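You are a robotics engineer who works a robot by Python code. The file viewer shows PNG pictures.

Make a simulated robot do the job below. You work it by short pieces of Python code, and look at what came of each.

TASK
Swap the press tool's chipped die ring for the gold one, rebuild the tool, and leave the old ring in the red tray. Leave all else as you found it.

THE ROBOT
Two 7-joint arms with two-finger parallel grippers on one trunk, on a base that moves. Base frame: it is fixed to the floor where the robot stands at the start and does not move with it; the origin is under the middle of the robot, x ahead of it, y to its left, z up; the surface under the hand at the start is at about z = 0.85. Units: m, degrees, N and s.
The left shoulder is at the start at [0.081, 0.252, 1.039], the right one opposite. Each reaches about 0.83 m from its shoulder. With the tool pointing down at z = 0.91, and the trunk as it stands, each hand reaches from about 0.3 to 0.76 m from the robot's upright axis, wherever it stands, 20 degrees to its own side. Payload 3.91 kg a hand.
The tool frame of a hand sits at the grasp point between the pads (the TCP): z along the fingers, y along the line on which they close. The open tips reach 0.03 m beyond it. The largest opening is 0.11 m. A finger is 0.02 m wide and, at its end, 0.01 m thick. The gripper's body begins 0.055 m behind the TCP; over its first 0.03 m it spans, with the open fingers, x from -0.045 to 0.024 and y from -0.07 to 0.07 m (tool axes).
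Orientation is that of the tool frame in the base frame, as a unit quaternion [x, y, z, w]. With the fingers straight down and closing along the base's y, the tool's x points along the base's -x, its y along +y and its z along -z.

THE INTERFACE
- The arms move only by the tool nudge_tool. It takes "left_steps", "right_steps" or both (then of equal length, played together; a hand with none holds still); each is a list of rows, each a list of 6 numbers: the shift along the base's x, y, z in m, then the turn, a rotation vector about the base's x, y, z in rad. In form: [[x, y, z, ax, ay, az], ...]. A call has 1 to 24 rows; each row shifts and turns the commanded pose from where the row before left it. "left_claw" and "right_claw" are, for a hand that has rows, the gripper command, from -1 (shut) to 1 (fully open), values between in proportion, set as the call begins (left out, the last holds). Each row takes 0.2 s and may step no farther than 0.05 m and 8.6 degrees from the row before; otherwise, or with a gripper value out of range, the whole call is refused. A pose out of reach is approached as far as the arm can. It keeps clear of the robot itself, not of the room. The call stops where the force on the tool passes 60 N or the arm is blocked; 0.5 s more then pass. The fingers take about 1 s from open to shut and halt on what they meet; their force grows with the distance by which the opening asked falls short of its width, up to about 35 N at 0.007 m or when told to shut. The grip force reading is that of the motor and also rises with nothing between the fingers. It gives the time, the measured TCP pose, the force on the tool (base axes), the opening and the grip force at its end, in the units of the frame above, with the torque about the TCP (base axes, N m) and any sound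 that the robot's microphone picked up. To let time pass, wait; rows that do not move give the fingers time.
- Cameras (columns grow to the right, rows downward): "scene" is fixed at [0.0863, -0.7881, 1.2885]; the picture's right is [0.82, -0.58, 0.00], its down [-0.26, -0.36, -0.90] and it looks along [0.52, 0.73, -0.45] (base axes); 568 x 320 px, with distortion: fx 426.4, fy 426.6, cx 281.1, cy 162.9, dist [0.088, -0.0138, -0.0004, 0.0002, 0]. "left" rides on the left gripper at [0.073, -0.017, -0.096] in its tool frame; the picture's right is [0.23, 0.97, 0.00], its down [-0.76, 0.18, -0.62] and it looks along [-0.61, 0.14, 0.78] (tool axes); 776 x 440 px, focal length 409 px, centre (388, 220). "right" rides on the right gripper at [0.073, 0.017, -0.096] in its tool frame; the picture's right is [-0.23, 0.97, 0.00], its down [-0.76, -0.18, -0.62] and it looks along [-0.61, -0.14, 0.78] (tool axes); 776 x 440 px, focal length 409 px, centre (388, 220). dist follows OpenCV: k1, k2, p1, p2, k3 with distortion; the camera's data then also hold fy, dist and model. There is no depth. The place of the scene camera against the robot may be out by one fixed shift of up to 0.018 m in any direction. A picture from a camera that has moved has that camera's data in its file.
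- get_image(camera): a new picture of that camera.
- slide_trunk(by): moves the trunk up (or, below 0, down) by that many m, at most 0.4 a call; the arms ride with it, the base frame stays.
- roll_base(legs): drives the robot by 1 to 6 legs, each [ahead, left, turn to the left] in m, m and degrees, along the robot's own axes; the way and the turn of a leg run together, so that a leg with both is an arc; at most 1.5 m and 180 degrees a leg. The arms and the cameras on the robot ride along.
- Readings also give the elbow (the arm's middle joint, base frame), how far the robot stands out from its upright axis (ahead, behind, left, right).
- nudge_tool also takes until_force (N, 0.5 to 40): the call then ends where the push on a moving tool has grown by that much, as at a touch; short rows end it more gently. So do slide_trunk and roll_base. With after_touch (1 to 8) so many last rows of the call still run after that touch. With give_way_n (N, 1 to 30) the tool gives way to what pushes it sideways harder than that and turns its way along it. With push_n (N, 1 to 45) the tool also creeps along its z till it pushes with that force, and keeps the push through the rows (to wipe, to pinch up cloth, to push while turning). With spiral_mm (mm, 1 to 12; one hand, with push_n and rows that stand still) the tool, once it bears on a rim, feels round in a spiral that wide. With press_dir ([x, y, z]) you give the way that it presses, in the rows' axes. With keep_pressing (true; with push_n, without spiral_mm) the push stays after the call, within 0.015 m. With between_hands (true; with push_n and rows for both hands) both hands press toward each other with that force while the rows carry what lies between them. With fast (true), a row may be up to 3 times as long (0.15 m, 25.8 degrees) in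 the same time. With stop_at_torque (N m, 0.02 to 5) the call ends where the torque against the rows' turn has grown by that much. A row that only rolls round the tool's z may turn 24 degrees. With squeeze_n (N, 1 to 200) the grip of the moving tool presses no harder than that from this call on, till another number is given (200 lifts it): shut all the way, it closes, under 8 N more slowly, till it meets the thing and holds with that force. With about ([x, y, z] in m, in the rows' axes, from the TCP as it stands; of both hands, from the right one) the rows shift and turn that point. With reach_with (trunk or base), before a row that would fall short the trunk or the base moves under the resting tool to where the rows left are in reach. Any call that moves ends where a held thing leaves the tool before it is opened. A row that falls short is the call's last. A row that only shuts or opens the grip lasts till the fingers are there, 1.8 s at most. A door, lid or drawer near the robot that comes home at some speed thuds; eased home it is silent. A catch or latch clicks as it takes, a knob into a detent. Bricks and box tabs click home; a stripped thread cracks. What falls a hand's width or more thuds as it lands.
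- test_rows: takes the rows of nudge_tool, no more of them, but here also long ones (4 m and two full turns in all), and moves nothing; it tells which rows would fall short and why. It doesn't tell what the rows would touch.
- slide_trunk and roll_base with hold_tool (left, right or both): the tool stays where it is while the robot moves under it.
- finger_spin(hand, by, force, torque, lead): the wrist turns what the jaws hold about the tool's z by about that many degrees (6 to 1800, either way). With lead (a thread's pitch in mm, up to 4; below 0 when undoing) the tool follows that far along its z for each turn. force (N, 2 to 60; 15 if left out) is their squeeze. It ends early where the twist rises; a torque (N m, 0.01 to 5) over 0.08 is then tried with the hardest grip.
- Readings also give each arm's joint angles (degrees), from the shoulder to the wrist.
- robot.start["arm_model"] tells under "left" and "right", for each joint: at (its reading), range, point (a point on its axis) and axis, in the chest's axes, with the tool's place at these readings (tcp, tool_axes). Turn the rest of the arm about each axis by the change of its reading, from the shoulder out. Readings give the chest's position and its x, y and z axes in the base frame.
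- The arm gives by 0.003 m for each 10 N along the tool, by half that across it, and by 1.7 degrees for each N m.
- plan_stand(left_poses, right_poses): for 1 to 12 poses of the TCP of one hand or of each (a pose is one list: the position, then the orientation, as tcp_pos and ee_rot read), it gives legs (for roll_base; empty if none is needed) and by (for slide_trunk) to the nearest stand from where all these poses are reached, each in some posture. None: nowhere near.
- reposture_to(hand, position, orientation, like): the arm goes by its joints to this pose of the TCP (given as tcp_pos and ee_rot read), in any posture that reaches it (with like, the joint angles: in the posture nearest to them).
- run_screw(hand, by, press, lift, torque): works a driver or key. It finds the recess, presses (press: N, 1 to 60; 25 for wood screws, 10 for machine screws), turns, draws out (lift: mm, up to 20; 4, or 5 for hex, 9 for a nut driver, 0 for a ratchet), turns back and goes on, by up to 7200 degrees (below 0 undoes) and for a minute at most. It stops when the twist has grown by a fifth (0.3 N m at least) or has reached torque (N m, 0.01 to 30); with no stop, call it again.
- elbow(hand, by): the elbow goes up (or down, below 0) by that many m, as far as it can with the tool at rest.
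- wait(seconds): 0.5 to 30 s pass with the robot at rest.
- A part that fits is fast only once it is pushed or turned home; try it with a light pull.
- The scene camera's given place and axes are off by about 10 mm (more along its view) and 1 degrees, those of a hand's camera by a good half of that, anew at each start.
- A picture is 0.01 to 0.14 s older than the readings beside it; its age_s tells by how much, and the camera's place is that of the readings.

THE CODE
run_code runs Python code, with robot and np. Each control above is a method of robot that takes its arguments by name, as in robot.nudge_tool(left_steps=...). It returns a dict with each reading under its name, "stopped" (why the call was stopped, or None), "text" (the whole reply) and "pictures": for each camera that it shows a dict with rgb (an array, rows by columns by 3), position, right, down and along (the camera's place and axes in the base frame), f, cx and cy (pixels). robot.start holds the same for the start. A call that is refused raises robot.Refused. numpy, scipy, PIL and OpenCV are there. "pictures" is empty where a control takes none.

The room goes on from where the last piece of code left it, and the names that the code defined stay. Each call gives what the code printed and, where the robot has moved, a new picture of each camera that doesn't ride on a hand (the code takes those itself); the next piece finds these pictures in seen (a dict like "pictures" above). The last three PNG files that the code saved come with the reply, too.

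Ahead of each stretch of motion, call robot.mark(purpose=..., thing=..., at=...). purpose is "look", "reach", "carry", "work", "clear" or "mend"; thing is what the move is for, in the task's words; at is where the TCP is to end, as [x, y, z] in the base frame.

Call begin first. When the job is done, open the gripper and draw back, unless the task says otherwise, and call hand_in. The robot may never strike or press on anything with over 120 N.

Request:
begin()

```text
The code runs in /workdir/runs/start0.
clock: 0.0
left_tcp_pos: [0.4785, -0.0023, 1.036]
left_ee_rot: [0.0, 1.0, 0.001, 0.001]
left_ft_force: [0.4, -1.1, 0.5]
left_torque: [-0.02, 0.0, 0.0]
left_grip_width: 0.1099
left_grip_force: 0.0
left_joint angles: [130.9, 7.3, -66.0, 86.4, 96.3, -115.2, 82.2]
left_elbow: [0.411, 0.2675, 1.0933]
right_tcp_pos: [0.3214, -0.3766, 1.0959]
right_ee_rot: [0.0, 1.0, 0.0, 0.001]
right_ft_force: [0.0, -0.2, 0.0]
right_torque: [0.0, 0.03, 0.03]
right_grip_width: 0.1098
right_grip_force: 0.1
right_joint angles: [46.1, 118.3, 20.4, 121.1, 131.9, -100.9, 37.3]
right_elbow: [0.0704, -0.5385, 1.2088]
trunk travel left (down, up): [-0.3, 0.214]
robot x, y, heading: [0.0015, 0.0006, 0.1]
stands out: [0.526, 0.316, 0.337, 0.621]
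chest position: [0.0631, 0.0004, 1.0492]
chest axes: [[0.8328, 0.0, -0.5536], [0.0, 1.0, 0.0], [0.5536, 0.0, 0.8328]]
at 0 s; pictures: scene
```

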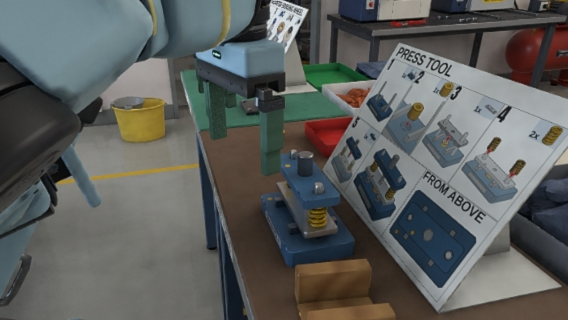

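```python
from PIL import Image
import cv2, json
print(robot.start.keys())
print(robot.start['text'])
def save(p,name,scale=1):
    im=Image.fromarray(np.asarray(p['rgb']).astype(np.uint8))
    if scale!=1: im=im.resize((int(im.width*scale),int(im.height*scale)),Image.LANCZOS)
    im.save(name)
P={}
for c in ['scene','left','right']:
    r=robot.get_image(camera=c)
    p=r['pictures'][c]; P[c]=p
    print(c,{k:v for k,v in p.items() if k!='rgb'})
    save(p,c+'.png',3 if c=='scene' else 2)
print(robot.start['arm_model'])
```

```text
dict_keys(['stopped', 'text', 'clock', 'left_tcp_pos', 'left_ee_rot', 'left_ft_force', 'left_torque', 'left_grip_width', 'left_grip_force', 'left_joint angles', 'left_elbow', 'right_tcp_pos', 'right_ee_rot', 'right_ft_force', 'right_torque', 'right_grip_width', 'right_grip_force', 'right_joint angles', 'right_elbow', 'trunk travel left (down, up)', 'robot x, y, heading', 'stands out', 'chest position', 'chest axes', 'pictures', 'arm_model'])
clock: 0.0
left_tcp_pos: [0.4785, -0.0023, 1.036]
left_ee_rot: [0.0, 1.0, 0.001, 0.001]
left_ft_force: [0.4, -1.1, 0.5]
left_torque: [-0.02, 0.0, 0.0]
left_grip_width: 0.1099
left_grip_force: 0.0
left_joint angles: [130.9, 7.3, -66.0, 86.4, 96.3, -115.2, 82.2]
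left_elbow: [0.411, 0.2675, 1.0933]
right_tcp_pos: [0.3214, -0.3766, 1.0959]
right_ee_rot: [0.0, 1.0, 0.0, 0.001]
right_ft_force: [0.0, -0.2, 0.0]
right_torque: [0.0, 0.03, 0.03]
right_grip_width: 0.1098
right_grip_force: 0.1
right_joint angles: [46.1, 118.3, 20.4, 121.1, 131.9, -100.9, 37.3]
right_elbow: [0.0704, -0.5385, 1.2088]
trunk travel left (down, up): [-0.3, 0.214]
robot x, y, heading: [0.0015, 0.0006, 0.1]
stands out: [0.526, 0.316, 0.337, 0.621]
chest position: [0.0631, 0.0004, 1.0492]
chest axes: [[0.8328, 0.0, -0.5536], [0.0, 1.0, 0.0], [0.5536, 0.0, 0.8328]]
scene {'position': array([ 0.0863, -0.7881,  1.2885]), 'right': array([ 0.8174, -0.576 ,  0.    ]), 'down': array([-0.2569, -0.3646, -0.895 ]), 'along': array([ 0.5155,  0.7316, -0.4461]), 'f': 426.4, 'cx': 281.1, 'cy': 162.9, 'fy': 426.6, 'dist': array([ 0.088 , -0.0138, -0.0004,  0.0002,  0.    ]), 'model': 'radial', 'age_s': 0.034}
left {'position': array([ 0.4056, -0.0198,  1.1323]), 'right': array([-2.296e-01,  9.733e-01, -4.000e-04]), 'down': array([0.7617, 0.18  , 0.6223]), 'along': array([ 0.6059,  0.1427, -0.7827]), 'f': 409.1, 'cx': 388.0, 'cy': 220.0, 'age_s': 0.025}
right {'position': array([ 0.2494, -0.3607,  1.1926]), 'right': array([2.295e-01, 9.733e-01, 2.000e-04]), 'down': array([ 0.7612, -0.1796,  0.6232]), 'along': array([ 0.6066, -0.1429, -0.7822]), 'f': 409.1, 'cx': 388.0, 'cy': 220.0, 'age_s': 0.029}
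{'left': {'at': [130.87, 7.26, -65.99, 86.41, 96.3, -115.17, 82.16], 'range': [[-66.0, 170.0], [-23.0, 147.0], [-147.0, 147.0], [2.0, 144.0], [-164.0, 164.0], [-115.0, 115.0], [-172.0, 172.0]], 'point': [[0.02, 0.182, 0.0], [0.02, 0.252, 0.0], [0.0949, 0.2646, 0.0648], [0.2643, 0.2669, 0.2275], [0.2741, 0.1843, 0.2878], [0.2467, -0.003, 0.3762], [0.2771, -0.003, 0.3304]], 'axis': [[0.0, -1.0, 0.0], [-0.6544, 0.0, 0.7562], [-0.7501, -0.1264, -0.6491], [0.6367, -0.4036, -0.6571], [0.1315, 0.8965, -0.4231], [-0.8251, -0.1376, -0.548], [-0.5533, 0.0, 0.833]], 'slides': [False, False, False, False, False, False, False], 'tcp': [0.3518, -0.003, 0.218], 'tool_axes': [[-0.833, -0.0012, -0.5533], [-0.0011, 1.0, -0.0007], [0.5533, 0.0, -0.833]]}, 'right': {'at': [46.09, 118.33, 20.35, 121.06, 131.87, -100.94, 37.31], 'range': [[-66.0, 170.0], [-23.0, 147.0], [-147.0, 147.0], [2.0, 144.0], [-164.0, 164.0], [-115.0, 115.0], [-172.0, 172.0]], 'point': [[0.02, -0.182, 0.0], [0.02, -0.252, 0.0], [-0.0141, -0.3399, 0.0329], [-0.0809, -0.54, 0.1362], [-0.0295, -0.5015, 0.2164], [0.0842, -0.3771, 0.3398], [0.1147, -0.3771, 0.294]], 'axis': [[0.0, -1.0, 0.0], [-0.6935, 0.0, -0.7204], [-0.3419, -0.8802, 0.3291], [-0.8358, 0.4449, 0.3218], [0.5445, 0.5956, 0.5906], [0.5048, -0.795, 0.3363], [0.5544, -0.0001, -0.8323]], 'slides': [False, False, False, False, False, False, False], 'tcp': [0.1896, -0.3771, 0.1817], 'tool_axes': [[-0.8323, -0.0006, -0.5544], [-0.0005, 1.0, -0.0004], [0.5544, -0.0001, -0.8323]]}}
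at 0 s; pictures: scene.png, left.png, right.png
```

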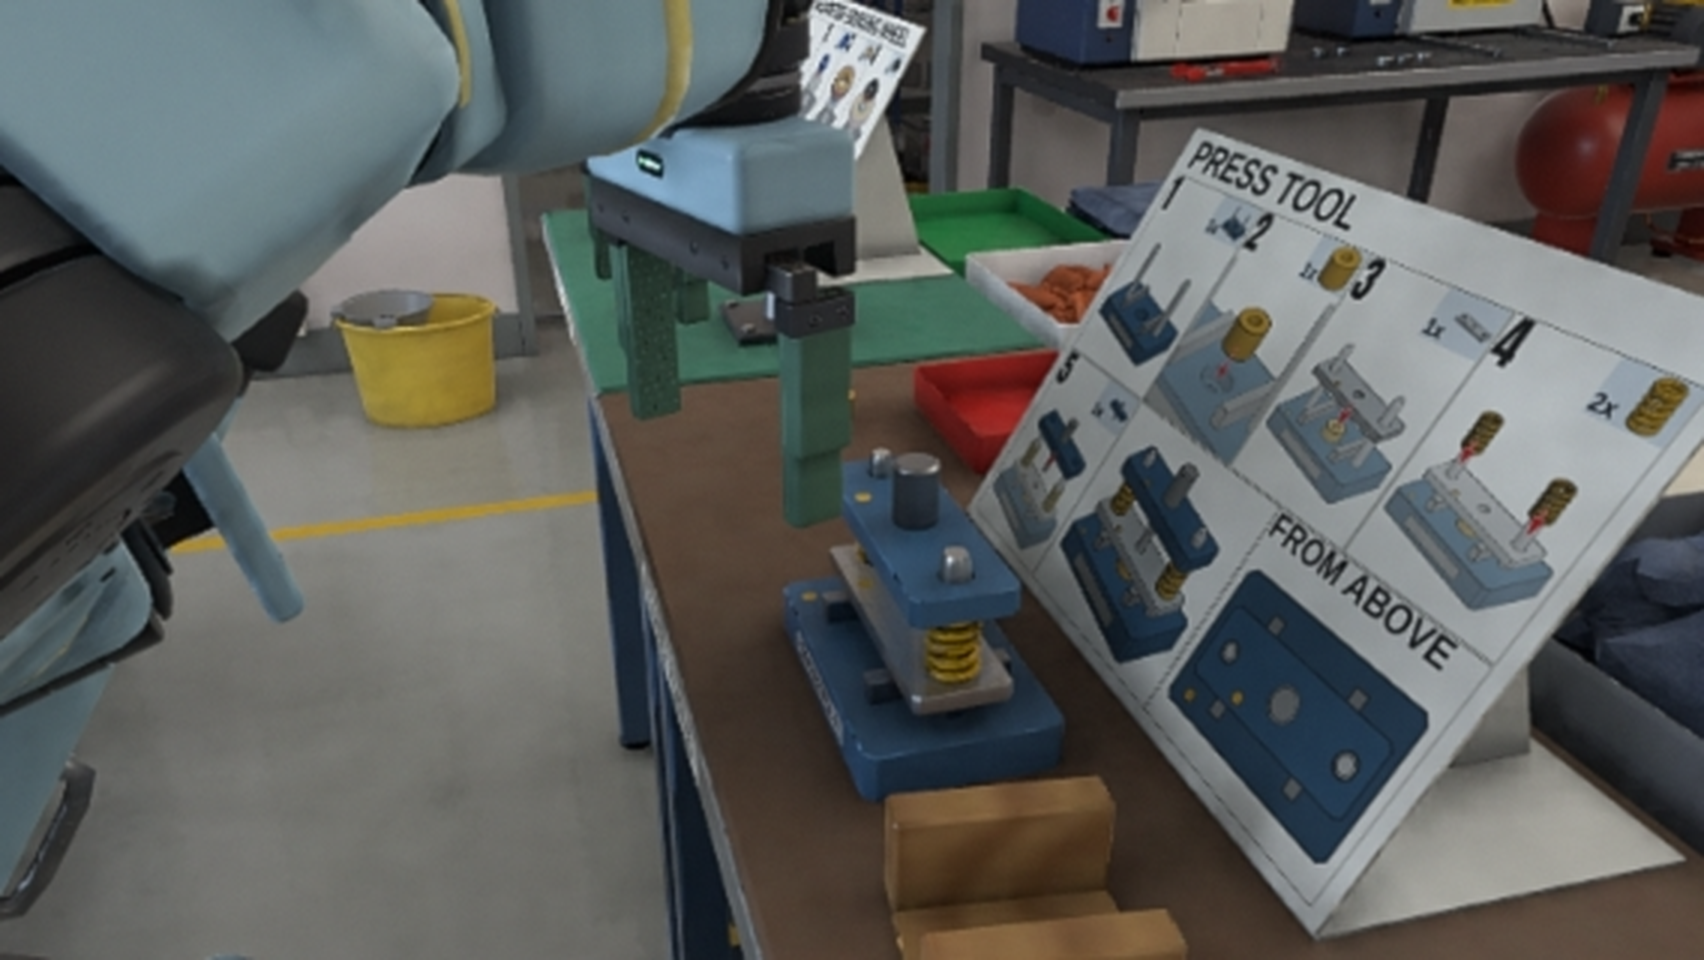

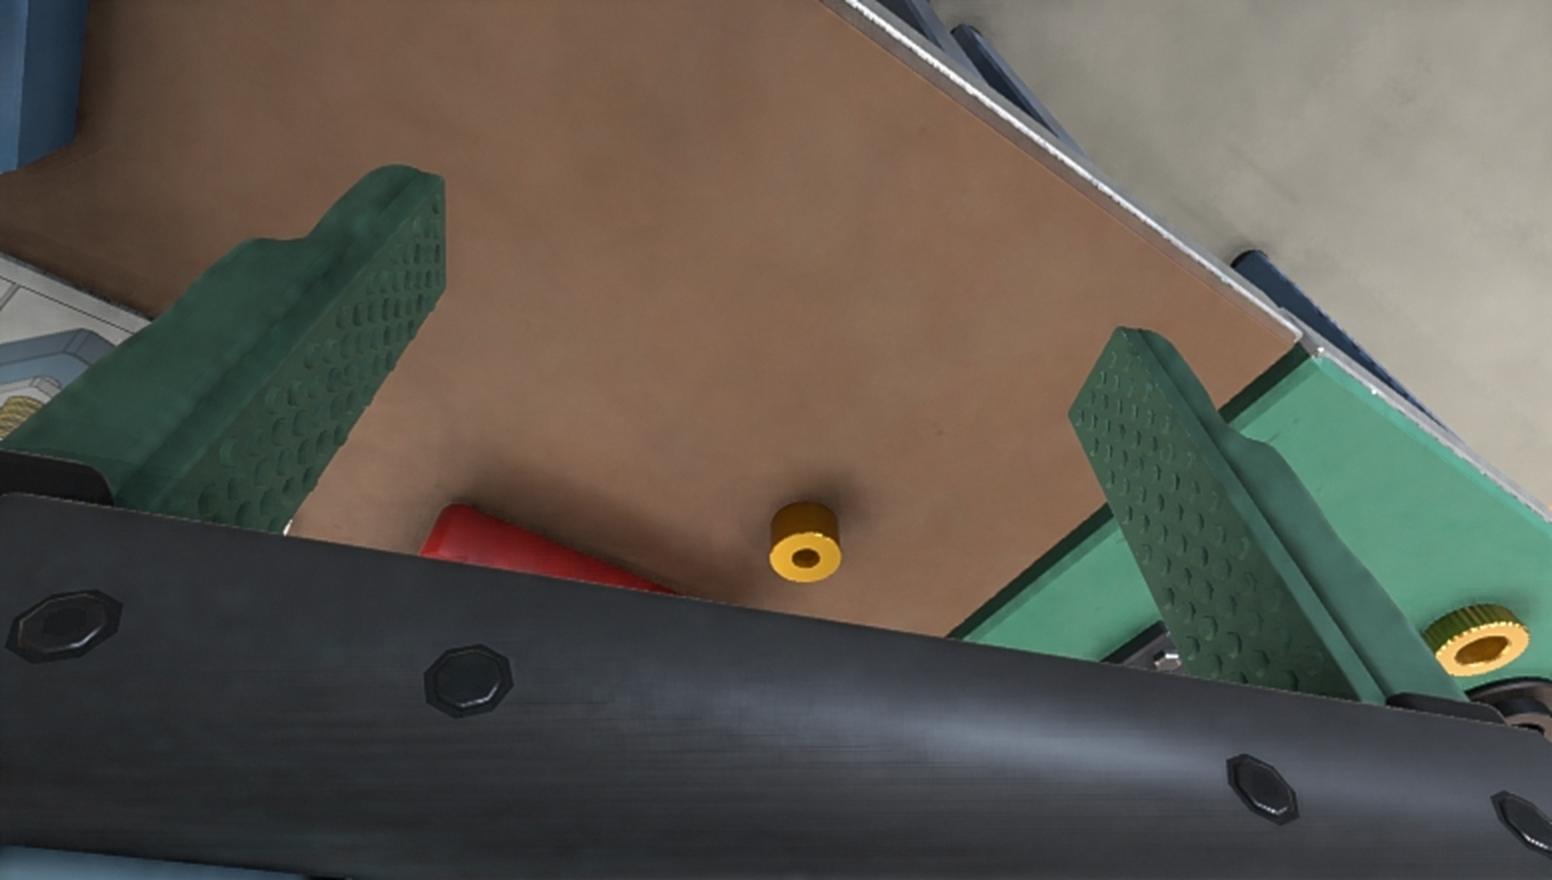

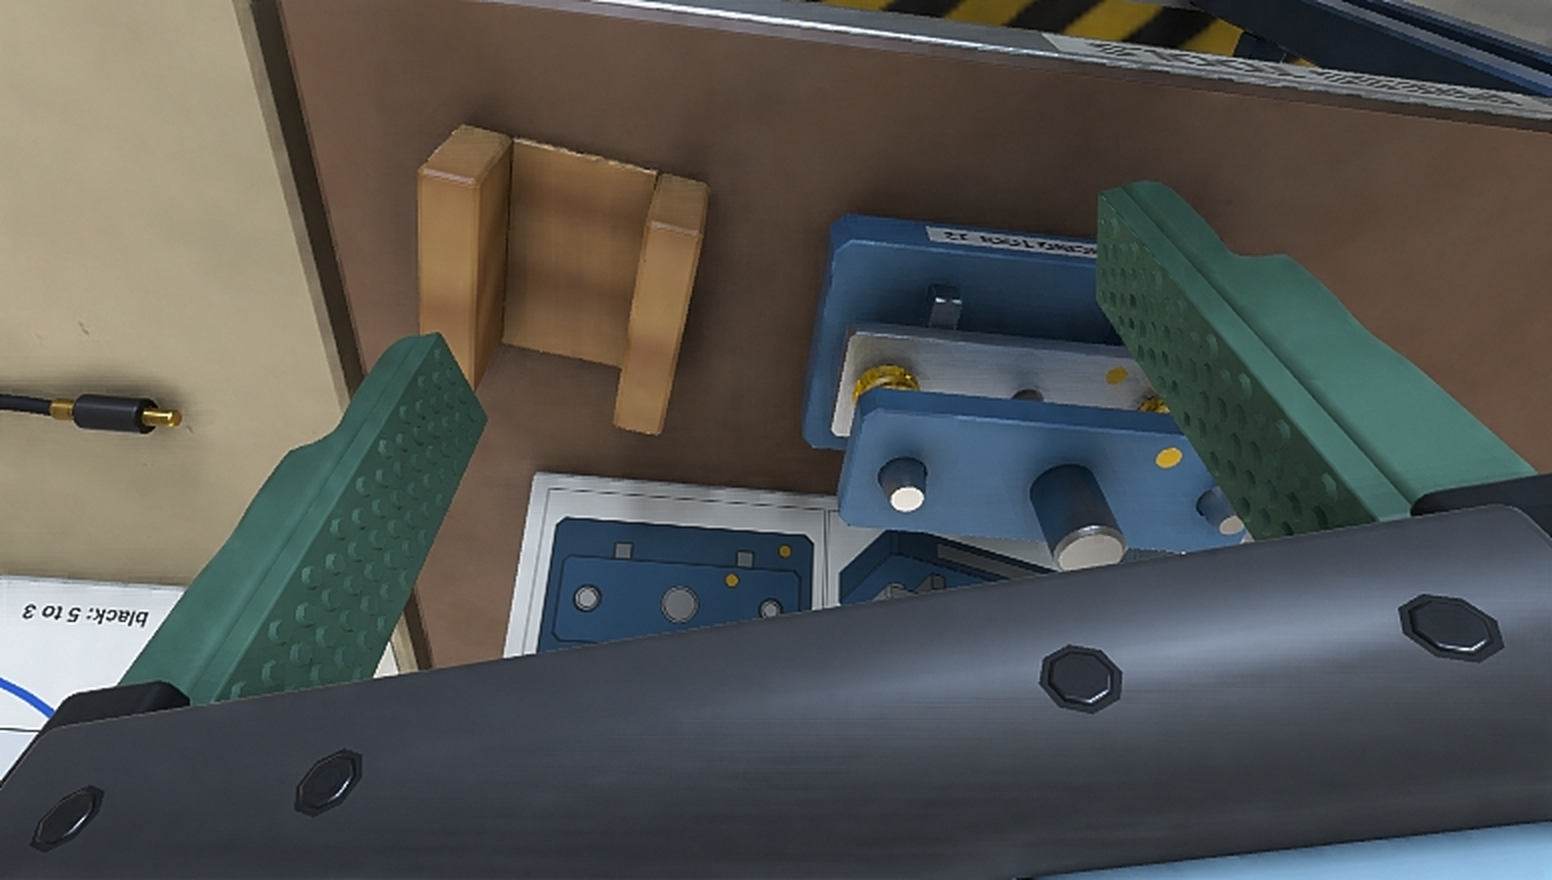

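```python
def grab(c,n=1):
    ims=[]
    for i in range(n):
        p=robot.get_image(camera=c)['pictures'][c]; ims.append(np.asarray(p['rgb']).astype(float))
    p=dict(p); p['rgb']=np.mean(ims,0)
    return p
def crop(p,box,name,scale=6):
    im=Image.fromarray(np.clip(np.asarray(p['rgb']),0,255).astype(np.uint8)).crop(box)
    im=im.resize((int(im.width*scale),int(im.height*scale)),Image.BICUBIC)
    im.save(name)
S0=grab('scene',8); R0=grab('right',4); L0=grab('left',4)
crop(S0,(320,35,568,320),'card.png',5)
crop(S0,(240,130,400,320),'tool.png',7)
crop(R0,(380,80,660,310),'toolr.png',5)
```

```text
at 0 s; pictures: card.png, tool.png, toolr.png
```

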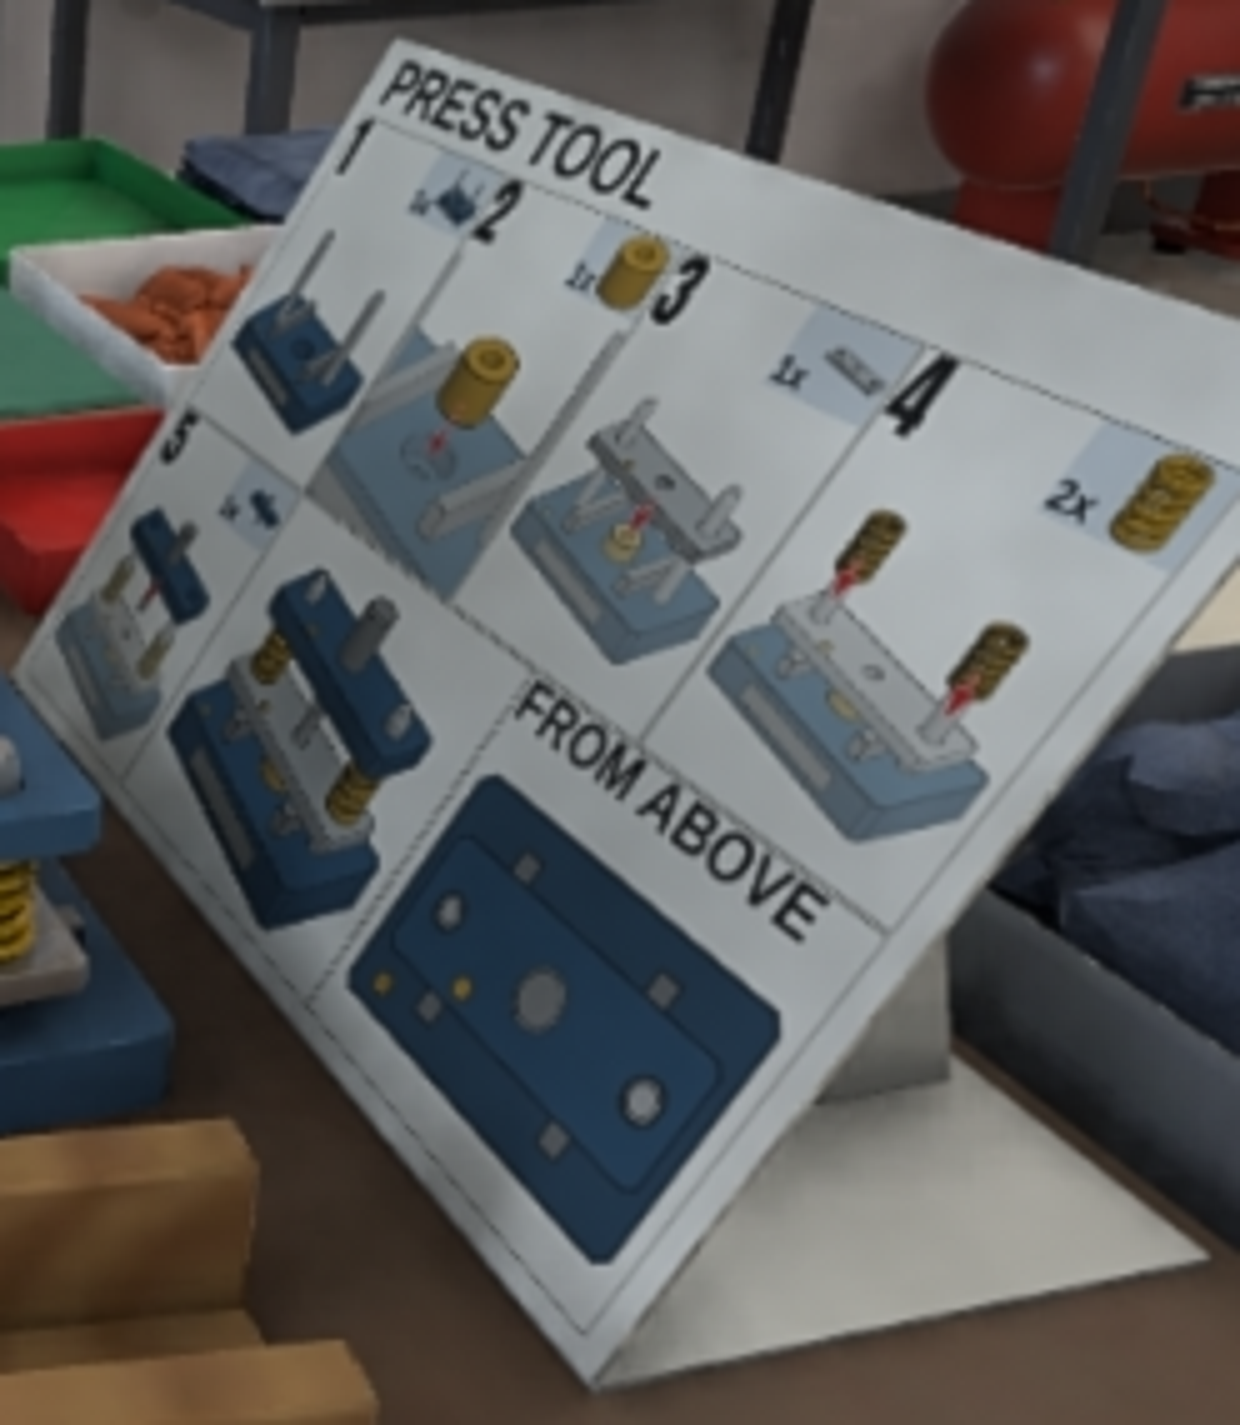

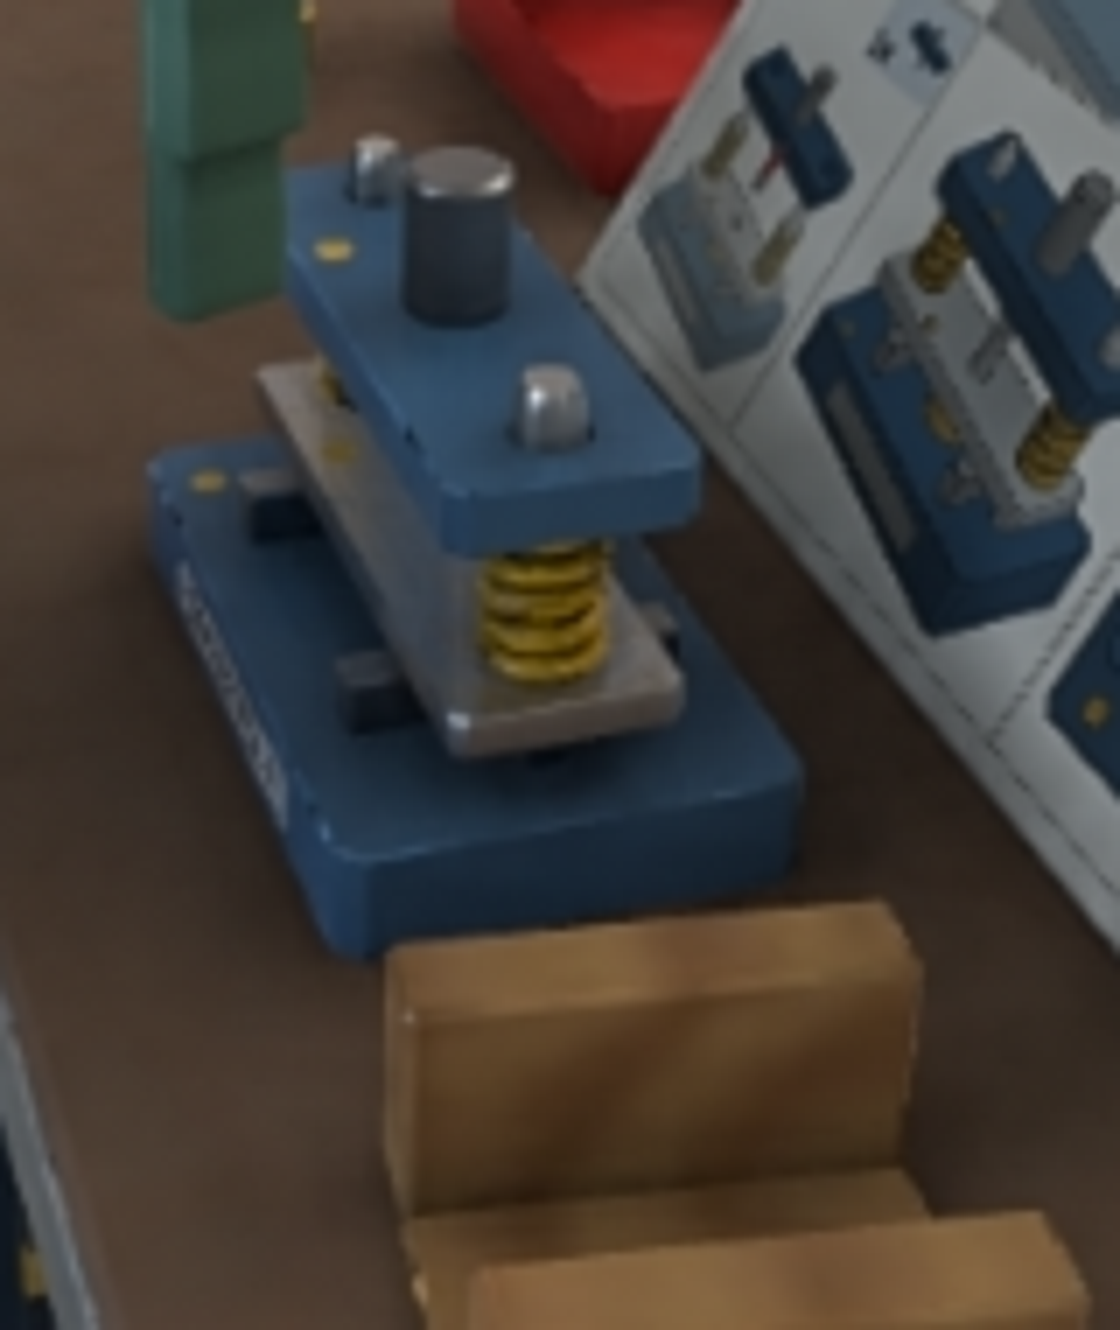

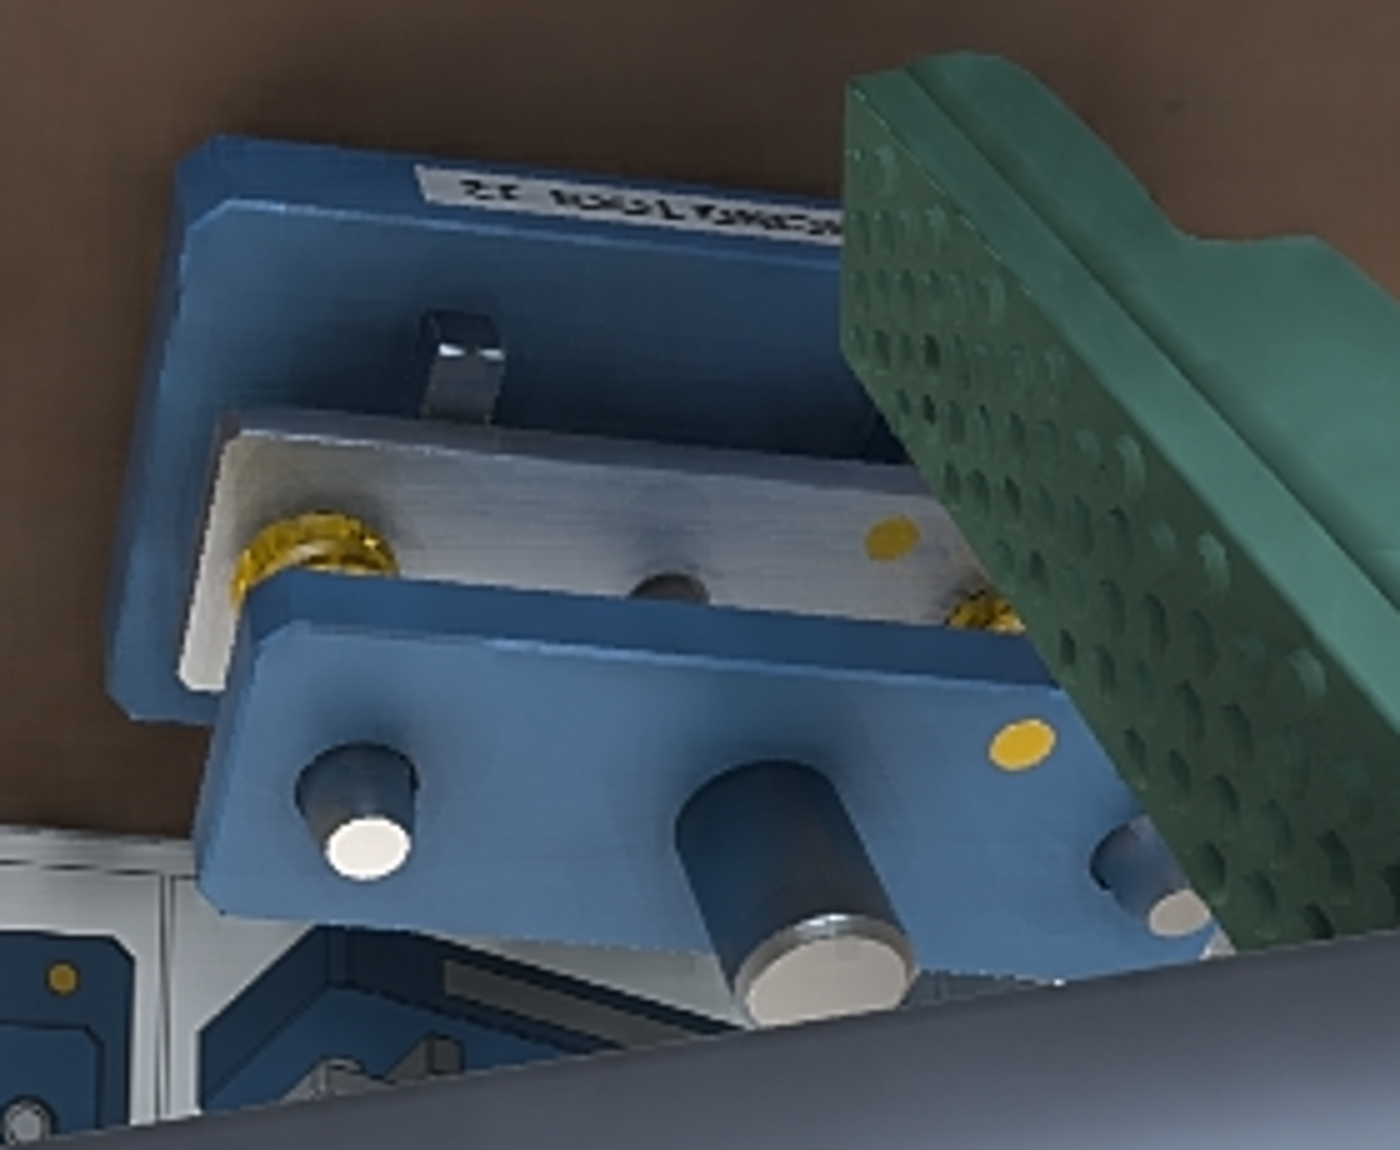

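```python
from scipy.spatial.transform import Rotation as Rot
np.set_printoptions(precision=4,suppress=True,linewidth=150)
def ray(p,uv):
    u,v=uv
    x=(u-p['cx'])/p['f']; y=(v-p['cy'])/p.get('fy',p['f'])
    if 'dist' in p and p['dist'] is not None:
        K=np.array([[p['f'],0,p['cx']],[0,p.get('fy',p['f']),p['cy']],[0,0,1.]])
        x,y=cv2.undistortPoints(np.array([[[u,v]]],float),K,np.array(p['dist'],float))[0,0]
    d=x*np.array(p['right'])+y*np.array(p['down'])+np.array(p['along'])
    return np.array(p['position'],float),d/np.linalg.norm(d)
def proj(p,X):
    X=np.atleast_2d(X)-np.array(p['position'])
    c=np.stack([X@np.array(p['right']),X@np.array(p['down']),X@np.array(p['along'])],1)
    x=c[:,0]/c[:,2]; y=c[:,1]/c[:,2]
    if 'dist' in p and p['dist'] is not None:
        k1,k2,p1,p2,k3=p['dist']; r2=x*x+y*y; g=1+k1*r2+k2*r2*r2+k3*r2**3
        x,y=x*g+2*p1*x*y+p2*(r2+2*x*x), y*g+p1*(r2+2*y*y)+2*p2*x*y
    return np.stack([x*p['f']+p['cx'],y*p.get('fy',p['f'])+p['cy']],1)
def onz(p,uv,z):
    o,d=ray(p,uv); return o+d*(z-o[2])/d[2]
def tri(obs):
    A=np.zeros((3,3));b=np.zeros(3); rs=[ray(p,uv) for p,uv in obs]
    for o,d in rs:
        M=np.eye(3)-np.outer(d,d);A+=M;b+=M@o
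    X=np.linalg.solve(A,b)
    return X,[round(float(np.linalg.norm(np.cross(X-o,d))),4) for o,d in rs]
s=lambda x,y:(240+x/7,130+y/7)
r_=lambda x,y:(380+x/5,80+y/5)
pts={'shank':((461,172),(826,985)),'pilA':((552,378),(368,847)),'pilB':((376,145),(1180,911)),'dotTop':((333,250),(1022,745)),'dotStr':((338,451),(891,538)),
'topcorner':((455,492),(280,635)),'strcorner':((457,722),(233,440)),'basecorner':((345,856),(205,215)),'basebottom':((345,955),(200,145)),'rail':((350,668),(440,352))}
for k,(a,b) in pts.items():
    print(k,tri([(S0,s(*a)),(R0,r_(*b))]))
# rest
for k,a,b in [('rest near-right top front',(405,985),(675/2,226/2)),('rest far',(900,935),(637/2,431/2))]:
    print(k,tri([(S0,s(*a)),(R0,b)]))
for z in (0.85,0.865,0.87,0.875):
    print(z,'ring top',onz(L0,(805/2,557/2),z),'ring base',onz(L0,(804/2,527/2),z))
print('tray corner',onz(L0,(457/2,507/2),0.85),onz(L0,(457/2,507/2),0.88))
for uv in [(915/3,368/3),(985/3,470/3),(985/3,440/3),(1060/3,352/3)]: print('tray',onz(S0,uv,0.85),onz(S0,uv,0.88))
for uv in [(1316/3,937/3),(972/3,512/3),(1683/3,858/3)]: print('card',onz(S0,uv,0.85))
for uv in [(600/3,395/3),(765/3,958/3)]: print('edge',onz(S0,uv,0.85))
for uv in [(850/2,5/2),(1300/2,338/2),(950/2,636/2)]: print('edgeL',onz(L0,uv,0.85))
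for uv in [(560/2,5/2),(1550/2,125/2),(280/2,5/2),(360/2,370/2)]: print('edgeR',onz(R0,uv,0.85))
```

```text
shank (array([ 0.4784, -0.3017,  0.9932]), [0.0005, 0.0005])
pilA (array([ 0.4576, -0.3606,  0.9723]), [0.0003, 0.0003])
pilB (array([ 0.4968, -0.2446,  0.9735]), [0.0005, 0.0005])
dotTop (array([ 0.47  , -0.2639,  0.9602]), [0.001, 0.001])
dotStr (array([ 0.4717, -0.2645,  0.903 ]), [0.001, 0.001])
topcorner (array([ 0.4266, -0.3673,  0.9582]), [0.0007, 0.0007])
strcorner (array([ 0.4277, -0.37  ,  0.901 ]), [0.0015, 0.0015])
basecorner (array([ 0.3992, -0.3678,  0.876 ]), [0.0014, 0.0014])
basebottom (array([ 0.3998, -0.367 ,  0.8477]), [0.0011, 0.0011])
rail (array([ 0.4235, -0.3346,  0.8958]), [0.0003, 0.0003])
rest near-right top front (array([ 0.3678, -0.4282,  0.8973]), [0.0, 0.0])
rest far (array([ 0.456 , -0.4741,  0.8997]), [0.0008, 0.0008])
0.85 ring top [0.6932 0.0628 0.85  ] ring base [0.6731 0.0571 0.85  ]
0.865 ring top [0.6779 0.0584 0.865 ] ring base [0.6589 0.053  0.865 ]
0.87 ring top [0.6728 0.0569 0.87  ] ring base [0.6542 0.0516 0.87  ]
0.875 ring top [0.6677 0.0555 0.875 ] ring base [0.6494 0.0503 0.875 ]
tray corner [ 0.698  -0.1055  0.85  ] [ 0.6669 -0.0964  0.88  ]
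tray [0.7959 0.1012 0.85  ] [0.7473 0.0403 0.88  ]
tray [ 0.7037 -0.1064  0.85  ] [ 0.6614 -0.1531  0.88  ]
tray [ 0.7414 -0.0627  0.85  ] [ 0.6966 -0.1123  0.88  ]
tray [0.9371 0.0532 0.85  ] [ 0.8789 -0.0043  0.88  ]
card [ 0.5073 -0.5564  0.85  ]
card [ 0.6487 -0.1555  0.85  ]
card [ 0.6924 -0.62    0.85  ]
edge [0.5231 0.2106 0.85  ]
edge [ 0.2984 -0.4272  0.85  ]
edgeL [0.4513 0.0144 0.85  ]
edgeL [0.525  0.2241 0.85  ]
edgeL [0.735  0.1552 0.85  ]
edgeR [ 0.2929 -0.4543  0.85  ]
edgeR [ 0.4273 -0.0768  0.85  ]
edgeR [ 0.2687 -0.5568  0.85  ]
edgeR [ 0.4236 -0.6159  0.85  ]
at 0 s; pictures: none, as the robot has not moved
```

```python
TH=np.radians(-19.0)
U=np.array([np.cos(TH),np.sin(TH),0]); V=np.array([-np.sin(TH),np.cos(TH),0]); Z=np.array([0,0,1.])
def W(u,v,z): return u*U+v*V+z*Z
def T(X): return np.array([X@U,X@V,X[2]])
R0q=Rot.from_quat([0,1,0,0])
def ori(deg): return Rot.from_euler('z',deg,degrees=True)*R0q
def pose(X,deg): return [float(x) for x in X]+[float(x) for x in ori(deg).as_quat()]
print('tool',T(np.array([0.478,-0.302,0])),'ring',T(np.array([0.673,0.057,0])))
print('rest', [T(onz(R0,(x/2,y/2),0.898)) for x,y in [(420,172),(478,182),(652,224),(699,233),(660,433),(614,429)]])
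print('tray',[T(onz(S0,(x/3,y/3),0.88)) for x,y in [(915,368),(985,440),(1060,352)]], T(onz(S0,(985/3,472/3),0.85)), T(onz(L0,(457/2,507/2),0.85)),T(onz(L0,(420/2,553/2),0.88)))
lp=[pose(W(0.55,-0.13,0.905),-109),pose(W(0.55,-0.13,1.03),-109),pose(W(0.72,0.2,0.89),-60),pose(W(0.72,0.2,0.96),-60),pose(W(0.618,0.273,0.885),-109)]
rp=[pose(W(0.55,-0.13,0.905),71),pose(W(0.55,-0.13,1.08),71),pose(W(0.54,-0.32,0.91),71),pose(W(0.54,-0.32,1.06),71),pose(W(0.52,0.1,0.89),71),pose(W(0.52,0.1,1.03),71)]
print(robot.plan_stand(left_poses=lp,right_poses=rp))
print(robot.plan_stand(right_poses=rp))
print(robot.plan_stand(left_poses=lp))
```

```text
tool [ 0.5503 -0.1299  0.    ] ring [0.6178 0.273  0.    ]
rest [array([ 0.4753, -0.3781,  0.898 ]), array([ 0.477 , -0.3576,  0.898 ]), array([ 0.487 , -0.2938,  0.898 ]), array([ 0.4888, -0.2758,  0.898 ]), array([ 0.588 , -0.2895,  0.898 ]), array([ 0.5878, -0.3104,  0.898 ])]
tray [array([0.6935, 0.2814, 0.88  ]), array([0.6952, 0.1206, 0.88  ]), array([0.8325, 0.2821, 0.88  ])] [0.6986 0.1251 0.85  ] [0.6943 0.1275 0.85  ] [0.6979 0.1213 0.88  ]
{'stopped': None, 'text': 'legs: [[0.15, -0.075, 0.0], [0.0, 0.0, -15.0]]\nby: 0.1', 'legs': [[0.15, -0.075, 0.0], [0.0, 0.0, -15.0]], 'by': 0.1, 'pictures': {}}
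{'stopped': None, 'text': 'legs: []\nby: 0.1', 'legs': [], 'by': 0.1, 'pictures': {}}
{'stopped': None, 'text': 'legs: [[0.075, -0.075, 0.0], [0.0, 0.0, -30.0]]\nby: 0.0', 'legs': [[0.075, -0.075, 0.0], [0.0, 0.0, -30.0]], 'by': 0.0, 'pictures': {}}
at 0 s; pictures: scene
```

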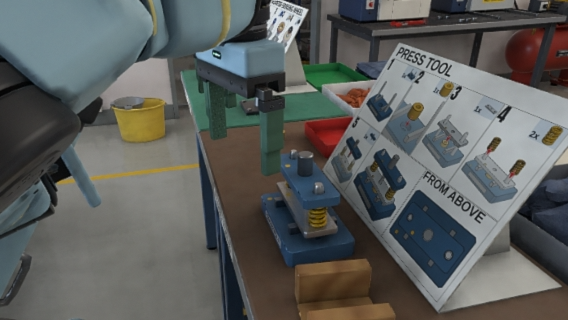

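```python
from scipy.optimize import least_squares
AM=robot.start['arm_model']
def fk(hand,q,full=False):
    m=AM[hand]; R=np.eye(3); t=np.zeros(3); pts=[]
    for i in range(7):
        a=np.array(m['axis'][i]); a/=np.linalg.norm(a); p=np.array(m['point'][i])
        pts.append(R@p+t)
        Ri=Rot.from_rotvec(a*np.radians(q[i]-m['at'][i])).as_matrix()
        t=R@(p-Ri@p)+t; R=R@Ri
    X=R@np.array(m['tcp'])+t; Rt=R@np.array(m['tool_axes']).T
    return (X,Rt,pts) if full else (X,Rt)
def chest(u,v,head,dz=0):
    Rb=Rot.from_euler('z',head,degrees=True).as_matrix()
    return W(u,v,0)+Rb@np.array([0.0616,0,1.0492+dz]), Rb@np.array(robot.start['chest axes']).T
def ik(hand,ch,X,Rw,q0,w=0.002):
    c,Rc=ch; Xc=Rc.T@(X-c); Rl=Rc.T@Rw
    rg=np.array(AM[hand]['range']); mid=rg.mean(1); hw=(rg[:,1]-rg[:,0])/2
    def f(q):
        x,R=fk(hand,q)
        return np.r_[(x-Xc)*10,Rot.from_matrix(R@Rl.T).as_rotvec()*2,w*((q-mid)/hw)**4*10]
    s_=least_squares(f,np.clip(q0,rg[:,0]+.1,rg[:,1]-.1),bounds=(rg[:,0],rg[:,1]),max_nfev=60)
    x,R,pts=fk(hand,s_.x,True)
    return s_.x,np.linalg.norm(x-Xc),np.min(np.minimum(s_.x-rg[:,0],rg[:,1]-s_.x)),Rc@pts[3]+c
for st in [(0.06,0,-19,0),(0.06,-0.04,-19,0),(0.06,-0.04,-19,0.08),(0.08,-0.04,-19,0.08)]:
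    print(st); ch=chest(*st)
    for hand,ps in (('left',lp),('right',rp)):
        for p in ps:
            q0=np.array(AM[hand]['at']); 
            q0[6]=-20
            q,e,mg,el=ik(hand,ch,np.array(p[:3]),Rot.from_quat(p[3:]).as_matrix(),q0)
            print(' ',hand,T(np.array(p[:3])),np.round(q),round(e,4),round(mg),T(el))
```

```text
(0.06, 0, -19, 0)
  left [ 0.55  -0.13   0.905] [134. -10. -93.  68. 101. -89. -12.] 0.0 13 [0.4559 0.164  1.0932]
  left [ 0.55 -0.13  1.03] [147. -13. -89.  57. 112. -98. -18.] 0.0 10 [0.43   0.149  1.1643]
  left [0.72 0.2  0.89] [131.  23. -97.  60.  98. -90.  -5.] 0.0 25 [0.4536 0.3559 1.0754]
  left [0.72 0.2  0.96] [138.  21. -98.  55. 103. -95.  -7.] 0.0 20 [0.4498 0.3452 1.1151]
  left [0.618 0.273 0.885] [132.  47. -96.  94.  96. -90. -44.] 0.0 25 [0.3847 0.4751 1.072 ]
  right [ 0.55  -0.13   0.905] [-39. 147.  78. 106. 104. -84. -19.] 0.0 0 [ 0.421  -0.4093  1.1216]
  right [ 0.55 -0.13  1.08] [ -27.  147.   90.   96.  117. -100.  -24.] 0.0113 0 [ 0.3949 -0.4081  1.1845]
  right [ 0.54 -0.32  0.91] [-18. 123.  52. 111. 107. -79. -44.] 0.0 24 [ 0.3079 -0.5174  1.1498]
  right [ 0.54 -0.32  1.06] [ -2. 129.  54. 100. 122. -94. -51.] 0.0 18 [ 0.2878 -0.4942  1.2132]
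  right [0.52 0.1  0.89] [-53. 147.  90. 119.  90. -62.  -3.] 0.117 0 [ 0.4333 -0.4081  1.0537]
  right [0.52 0.1  1.03] [-33. 147.  90. 115. 110. -64.  -7.] 0.1193 0 [ 0.4093 -0.4081  1.1558]
(0.06, -0.04, -19, 0)
  left [ 0.55  -0.13   0.905] [134.  -3. -94.  77. 101. -88. -11.] 0.0 20 [0.4638 0.1664 1.0981]
  left [ 0.55 -0.13  1.03] [147.  -5. -89.  68. 112. -98. -16.] 0.0 17 [0.4404 0.154  1.1685]
  left [0.72 0.2  0.89] [131.  28. -97.  60.  97. -90.  -9.] 0.0 25 [0.4449 0.3398 1.0745]
  left [0.72 0.2  0.96] [138.  26. -99.  56. 102. -96. -11.] 0.0 19 [0.4419 0.3291 1.1139]
  left [0.618 0.273 0.885] [132.  51. -96.  93.  95. -91. -49.] 0.0 24 [0.3675 0.4532 1.0686]
  right [ 0.55  -0.13   0.905] [-48. 147.  90. 108.  97. -88. -15.] 0.0165 0 [ 0.4309 -0.4481  1.0789]
  right [ 0.55 -0.13  1.08] [-26. 147.  90.  99. 117. -94. -21.] 0.0294 0 [ 0.3944 -0.4481  1.1854]
  right [ 0.54 -0.32  0.91] [-23. 127.  58. 112. 107. -79. -38.] 0.0 20 [ 0.331  -0.542   1.1478]
  right [ 0.54 -0.32  1.06] [ -8. 132.  61. 101. 122. -94. -44.] 0.0 15 [ 0.3089 -0.521   1.2116]
  right [0.52 0.1  0.89] [-55. 147.  90. 120.  88. -57.  -2.] 0.1432 0 [ 0.4336 -0.4481  1.0475]
  right [0.52 0.1  1.03] [-34. 147.  90. 116. 109. -58.  -5.] 0.1447 0 [ 0.4114 -0.4481  1.1509]
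(0.06, -0.04, -19, 0.08)
  left [ 0.55  -0.13   0.905] [125.  -3. -96.  78.  93. -84. -10.] 0.0 20 [0.4693 0.1665 1.1239]
  left [ 0.55 -0.13  1.03] [139.  -3. -92.  75. 106. -91. -12.] 0.0 20 [0.4573 0.1641 1.2051]
  left [0.72 0.2  0.89] [122.  28. -94.  61.  91. -85.  -8.] 0.0 30 [0.4465 0.3406 1.1066]
  left [0.72 0.2  0.96] [130.  28. -97.  61.  97. -90.  -8.] 0.0 25 [0.4452 0.3406 1.1487]
  left [0.618 0.273 0.885] [121.  51. -94.  93.  88. -84. -48.] 0.0 31 [0.3693 0.4531 1.1062]
  right [ 0.55  -0.13   0.905] [-60. 147.  90. 108.  86. -85. -15.] 0.0159 0 [ 0.4332 -0.4481  1.1013]
  right [ 0.55 -0.13  1.08] [-36. 147.  90. 104. 109. -91. -18.] 0.0212 0 [ 0.415  -0.4481  1.2216]
  right [ 0.54 -0.32  0.91] [-31. 128.  54. 113.  99. -70. -35.] 0.0 19 [ 0.3472 -0.5401  1.1983]
  right [ 0.54 -0.32  1.06] [-15. 129.  60. 108. 114. -86. -40.] 0.0 18 [ 0.3197 -0.5361  1.2566]
  right [0.52 0.1  0.89] [-66. 147.  89. 119.  77. -56.  -3.] 0.1452 0 [ 0.4295 -0.4481  1.0684]
  right [0.52 0.1  1.03] [-45. 147.  90. 119.  97. -58.  -3.] 0.1431 0 [ 0.4283 -0.4481  1.1745]
(0.08, -0.04, -19, 0.08)
  left [ 0.55  -0.13   0.905] [126.  -2. -96.  83.  93. -84.  -6.] 0.0 21 [0.4898 0.1712 1.126 ]
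  left [ 0.55 -0.13  1.03] [139.  -2. -91.  80. 106. -91.  -8.] 0.0 21 [0.4775 0.1698 1.2074]
  left [0.72 0.2  0.89] [122.  31. -95.  68.  91. -85.  -4.] 0.0 30 [0.4577 0.3601 1.1086]
  left [0.72 0.2  0.96] [130.  31. -97.  69.  97. -89.  -4.] 0.0 26 [0.4561 0.3601 1.1505]
  left [0.618 0.273 0.885] [121.  54. -94.  98.  88. -84. -46.] 0.0 31 [0.3775 0.4639 1.106 ]
  right [ 0.55  -0.13   0.905] [-60. 147.  90. 112.  86. -86. -11.] 0.0126 0 [ 0.4532 -0.4481  1.1008]
  right [ 0.55 -0.13  1.08] [-35. 147.  90. 107. 110. -91. -15.] 0.0174 0 [ 0.4333 -0.4481  1.2259]
  right [ 0.54 -0.32  0.91] [-29. 126.  52. 118.  98. -70. -33.] 0.0 21 [ 0.3573 -0.5471  1.2016]
  right [ 0.54 -0.32  1.06] [-12. 127.  58. 113. 115. -86. -39.] 0.0 20 [ 0.327  -0.5431  1.26  ]
  right [0.52 0.1  0.89] [-66. 147.  89. 121.  76. -57.  -1.] 0.1432 0 [ 0.4495 -0.4481  1.0682]
  right [0.52 0.1  1.03] [-45. 147.  90. 121.  98. -58.  -1.] 0.1413 0 [ 0.4477 -0.4481  1.1776]
at 0 s; pictures: none, as the robot has not moved
```

```python
for st in [(0.05,-0.03,-19,0),(0.05,-0.03,-19,0.06)]:
    print(st); ch=chest(*st)
    for hand,ps in (('left',lp),('right',rp)):
        for p in ps:
            q0=np.array([130,20,-95,80,100,-90,-15.])
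            q,e,mg,el=ik(hand,ch,np.array(p[:3]),Rot.from_quat(p[3:]).as_matrix(),q0)
            print(' ',hand,T(np.array(p[:3])),np.round(q),round(e,4),round(mg),T(el))
ch=chest(0.05,-0.03,-19,0)
for tgt in [W(0.55,-0.16,1.08),W(0.52,-0.2,1.08)]:
  q1,e,mg,el=ik('right',ch,tgt,ori(71).as_matrix(),np.array([130,20,-95,80,100,-90,-15.]))
  qa=np.array(AM['right']['at']); print(q1)
  for t in np.linspace(0,1,9):
    x,R,pts=fk('right',qa+(q1-qa)*t,True)
    print(round(t,2),T(ch[1]@x+ch[0]),T(ch[1]@R[:,2]),T(ch[1]@pts[3]+ch[0]))
# card plane
o,d=ray(S0,(1198/3,130/3)); vb=T(onz(S0,(972/3,512/3),0.85)); print('card bottom left',vb,'bottom right',T(onz(S0,(1316/3,937/3),0.85)))
t=(vb[1]-o@V)/(d@V); print('card top left',T(o+t*d))
```

```text
(0.05, -0.03, -19, 0)
  left [ 0.55  -0.13   0.905] [134.  -5. -94.  72. 101. -89. -13.] 0.0 18 [0.4521 0.1627 1.0957]
  left [ 0.55 -0.13  1.03] [147.  -8. -90.  62. 112. -98. -18.] 0.0 15 [0.428  0.1484 1.1662]
  left [0.72 0.2  0.89] [131.  24. -97.  56.  97. -90. -10.] 0.0 25 [0.4415 0.3329 1.0734]
  left [0.72 0.2  0.96] [138.  22. -99.  52. 102. -96. -12.] 0.0 19 [0.4385 0.3211 1.1127]
  left [0.618 0.273 0.885] [132.  49. -96.  90.  95. -90. -49.] 0.0 25 [0.3674 0.4532 1.0699]
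  right [ 0.55  -0.13   0.905] [135.  28. -95. 101. 100. -88. -18.] 0.0 27 [ 0.4293 -0.4141  1.098 ]
  right [ 0.55 -0.13  1.08] [ 152.   24.  -90.   87.  116. -103.  -24.] 0.0 12 [ 0.4056 -0.3907  1.1897]
  right [ 0.54 -0.32  0.91] [135.  57. -94. 110.  98. -93. -37.] 0.0 22 [ 0.3302 -0.5453  1.0777]
  right [ 0.54 -0.32  1.06] [ 153.   51.  -92.   98.  111. -107.  -40.] 0.0 8 [ 0.331  -0.5234  1.149 ]
  right [0.52 0.1  0.89] [132.  -9. -93.  74. 100. -88.  -8.] 0.0 14 [ 0.4487 -0.2003  1.0863]
  right [0.52 0.1  1.03] [147. -11. -88.  63. 112. -98. -14.] 0.0 12 [ 0.4215 -0.1879  1.1677]
(0.05, -0.03, -19, 0.06)
  left [ 0.55  -0.13   0.905] [127.  -5. -95.  73.  95. -86. -12.] 0.0 18 [0.4568 0.1636 1.1156]
  left [ 0.55 -0.13  1.03] [141.  -6. -92.  69. 107. -93. -15.] 0.0 17 [0.4418 0.158  1.1943]
  left [0.72 0.2  0.89] [124.  25. -95.  56.  93. -86. -10.] 0.0 29 [0.4428 0.3347 1.0977]
  left [0.72 0.2  0.96] [132.  24. -97.  56.  98. -91. -10.] 0.0 24 [0.4411 0.3319 1.1392]
  left [0.618 0.273 0.885] [124.  49. -95.  91.  90. -86. -48.] 0.0 29 [0.3689 0.4538 1.0978]
  right [ 0.55  -0.13   0.905] [129.  29. -97. 102.  93. -85. -17.] 0.0 30 [ 0.434  -0.4148  1.1219]
  right [ 0.55 -0.13  1.08] [147.  26. -91.  94. 111. -97. -21.] 0.0 18 [ 0.4152 -0.403   1.2194]
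  right [ 0.54 -0.32  0.91] [127.  58. -94. 111.  91. -88. -37.] 0.0 27 [ 0.3313 -0.5472  1.1089]
  right [ 0.54 -0.32  1.06] [ 146.   54.  -93.  104.  107. -102.  -39.] 0.0 13 [ 0.3303 -0.5353  1.1797]
  right [0.52 0.1  0.89] [125.  -9. -95.  74.  93. -85.  -7.] 0.0 14 [ 0.4522 -0.2002  1.1038]
  right [0.52 0.1  1.03] [141. -10. -90.  69. 107. -93. -10.] 0.0 13 [ 0.4362 -0.1961  1.1955]
[ 152.5351   28.5265  -90.19     89.6482  115.8001 -103.3301  -25.8462]
0.0 [ 0.3701 -0.4071  1.0956] [ 0.0009 -0.0001 -1.0001] [ 0.1196 -0.57    1.2074]
0.12 [ 0.38   -0.4403  1.0791] [ 0.0584  0.2143 -0.9751] [ 0.1111 -0.5991  1.1422]
0.25 [ 0.4031 -0.4486  1.0545] [ 0.0784  0.3981 -0.9141] [ 0.1322 -0.6135  1.0805]
0.38 [ 0.438  -0.4293  1.0339] [ 0.0479  0.5273 -0.8484] [ 0.1784 -0.6124  1.0349]
0.5 [ 0.4768 -0.3854  1.0253] [-0.0221  0.583  -0.8122] [ 0.2399 -0.5961  1.0148]
0.62 [ 0.5098 -0.3251  1.0299] [-0.099   0.5542 -0.8265] [ 0.304  -0.5659  1.0242]
0.75 [ 0.5313 -0.2598  1.0431] [-0.1402  0.4393 -0.8874] [ 0.3577 -0.5238  1.0613]
0.88 [ 0.5427 -0.2017  1.0599] [-0.1105  0.2478 -0.9625] [ 0.3907 -0.4724  1.1189]
1.0 [ 0.55 -0.16  1.08] [ 0.0001  0.0001 -1.0001] [ 0.3968 -0.4146  1.1865]
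[ 153.0906   36.7589  -88.4792   98.7609  116.925  -104.6932  -24.1321]
0.0 [ 0.3701 -0.4071  1.0956] [ 0.0009 -0.0001 -1.0001] [ 0.1196 -0.57    1.2074]
0.12 [ 0.3751 -0.4377  1.0796] [ 0.0516  0.1889 -0.9807] [ 0.1084 -0.5972  1.1474]
0.25 [ 0.3921 -0.4454  1.0571] [ 0.0712  0.3543 -0.9325] [ 0.1245 -0.6121  1.0899]
0.38 [ 0.4202 -0.4293  1.0382] [ 0.0488  0.4735 -0.8795] [ 0.1641 -0.6142  1.0462]
0.5 [ 0.4527 -0.3923  1.03  ] [-0.0076  0.5278 -0.8494] [ 0.2189 -0.6034  1.025 ]
0.62 [ 0.4814 -0.3414  1.0337] [-0.0716  0.5055 -0.8599] [ 0.2781 -0.5806  1.0306]
0.75 [ 0.5014 -0.286   1.0456] [-0.1079  0.4036 -0.9086] [ 0.3299 -0.5474  1.0622]
0.88 [ 0.5129 -0.2361  1.0613] [-0.0869  0.2294 -0.9695] [ 0.3646 -0.5055  1.1146]
1.0 [ 0.52 -0.2   1.08] [ 0.0001  0.0001 -1.0001] [ 0.3756 -0.4572  1.1789]
card bottom left [0.6639 0.0642 0.85  ] bottom right [ 0.6608 -0.3609  0.85  ]
card top left [0.8115 0.0642 1.1165]
at 0 s; pictures: none, as the robot has not moved
```

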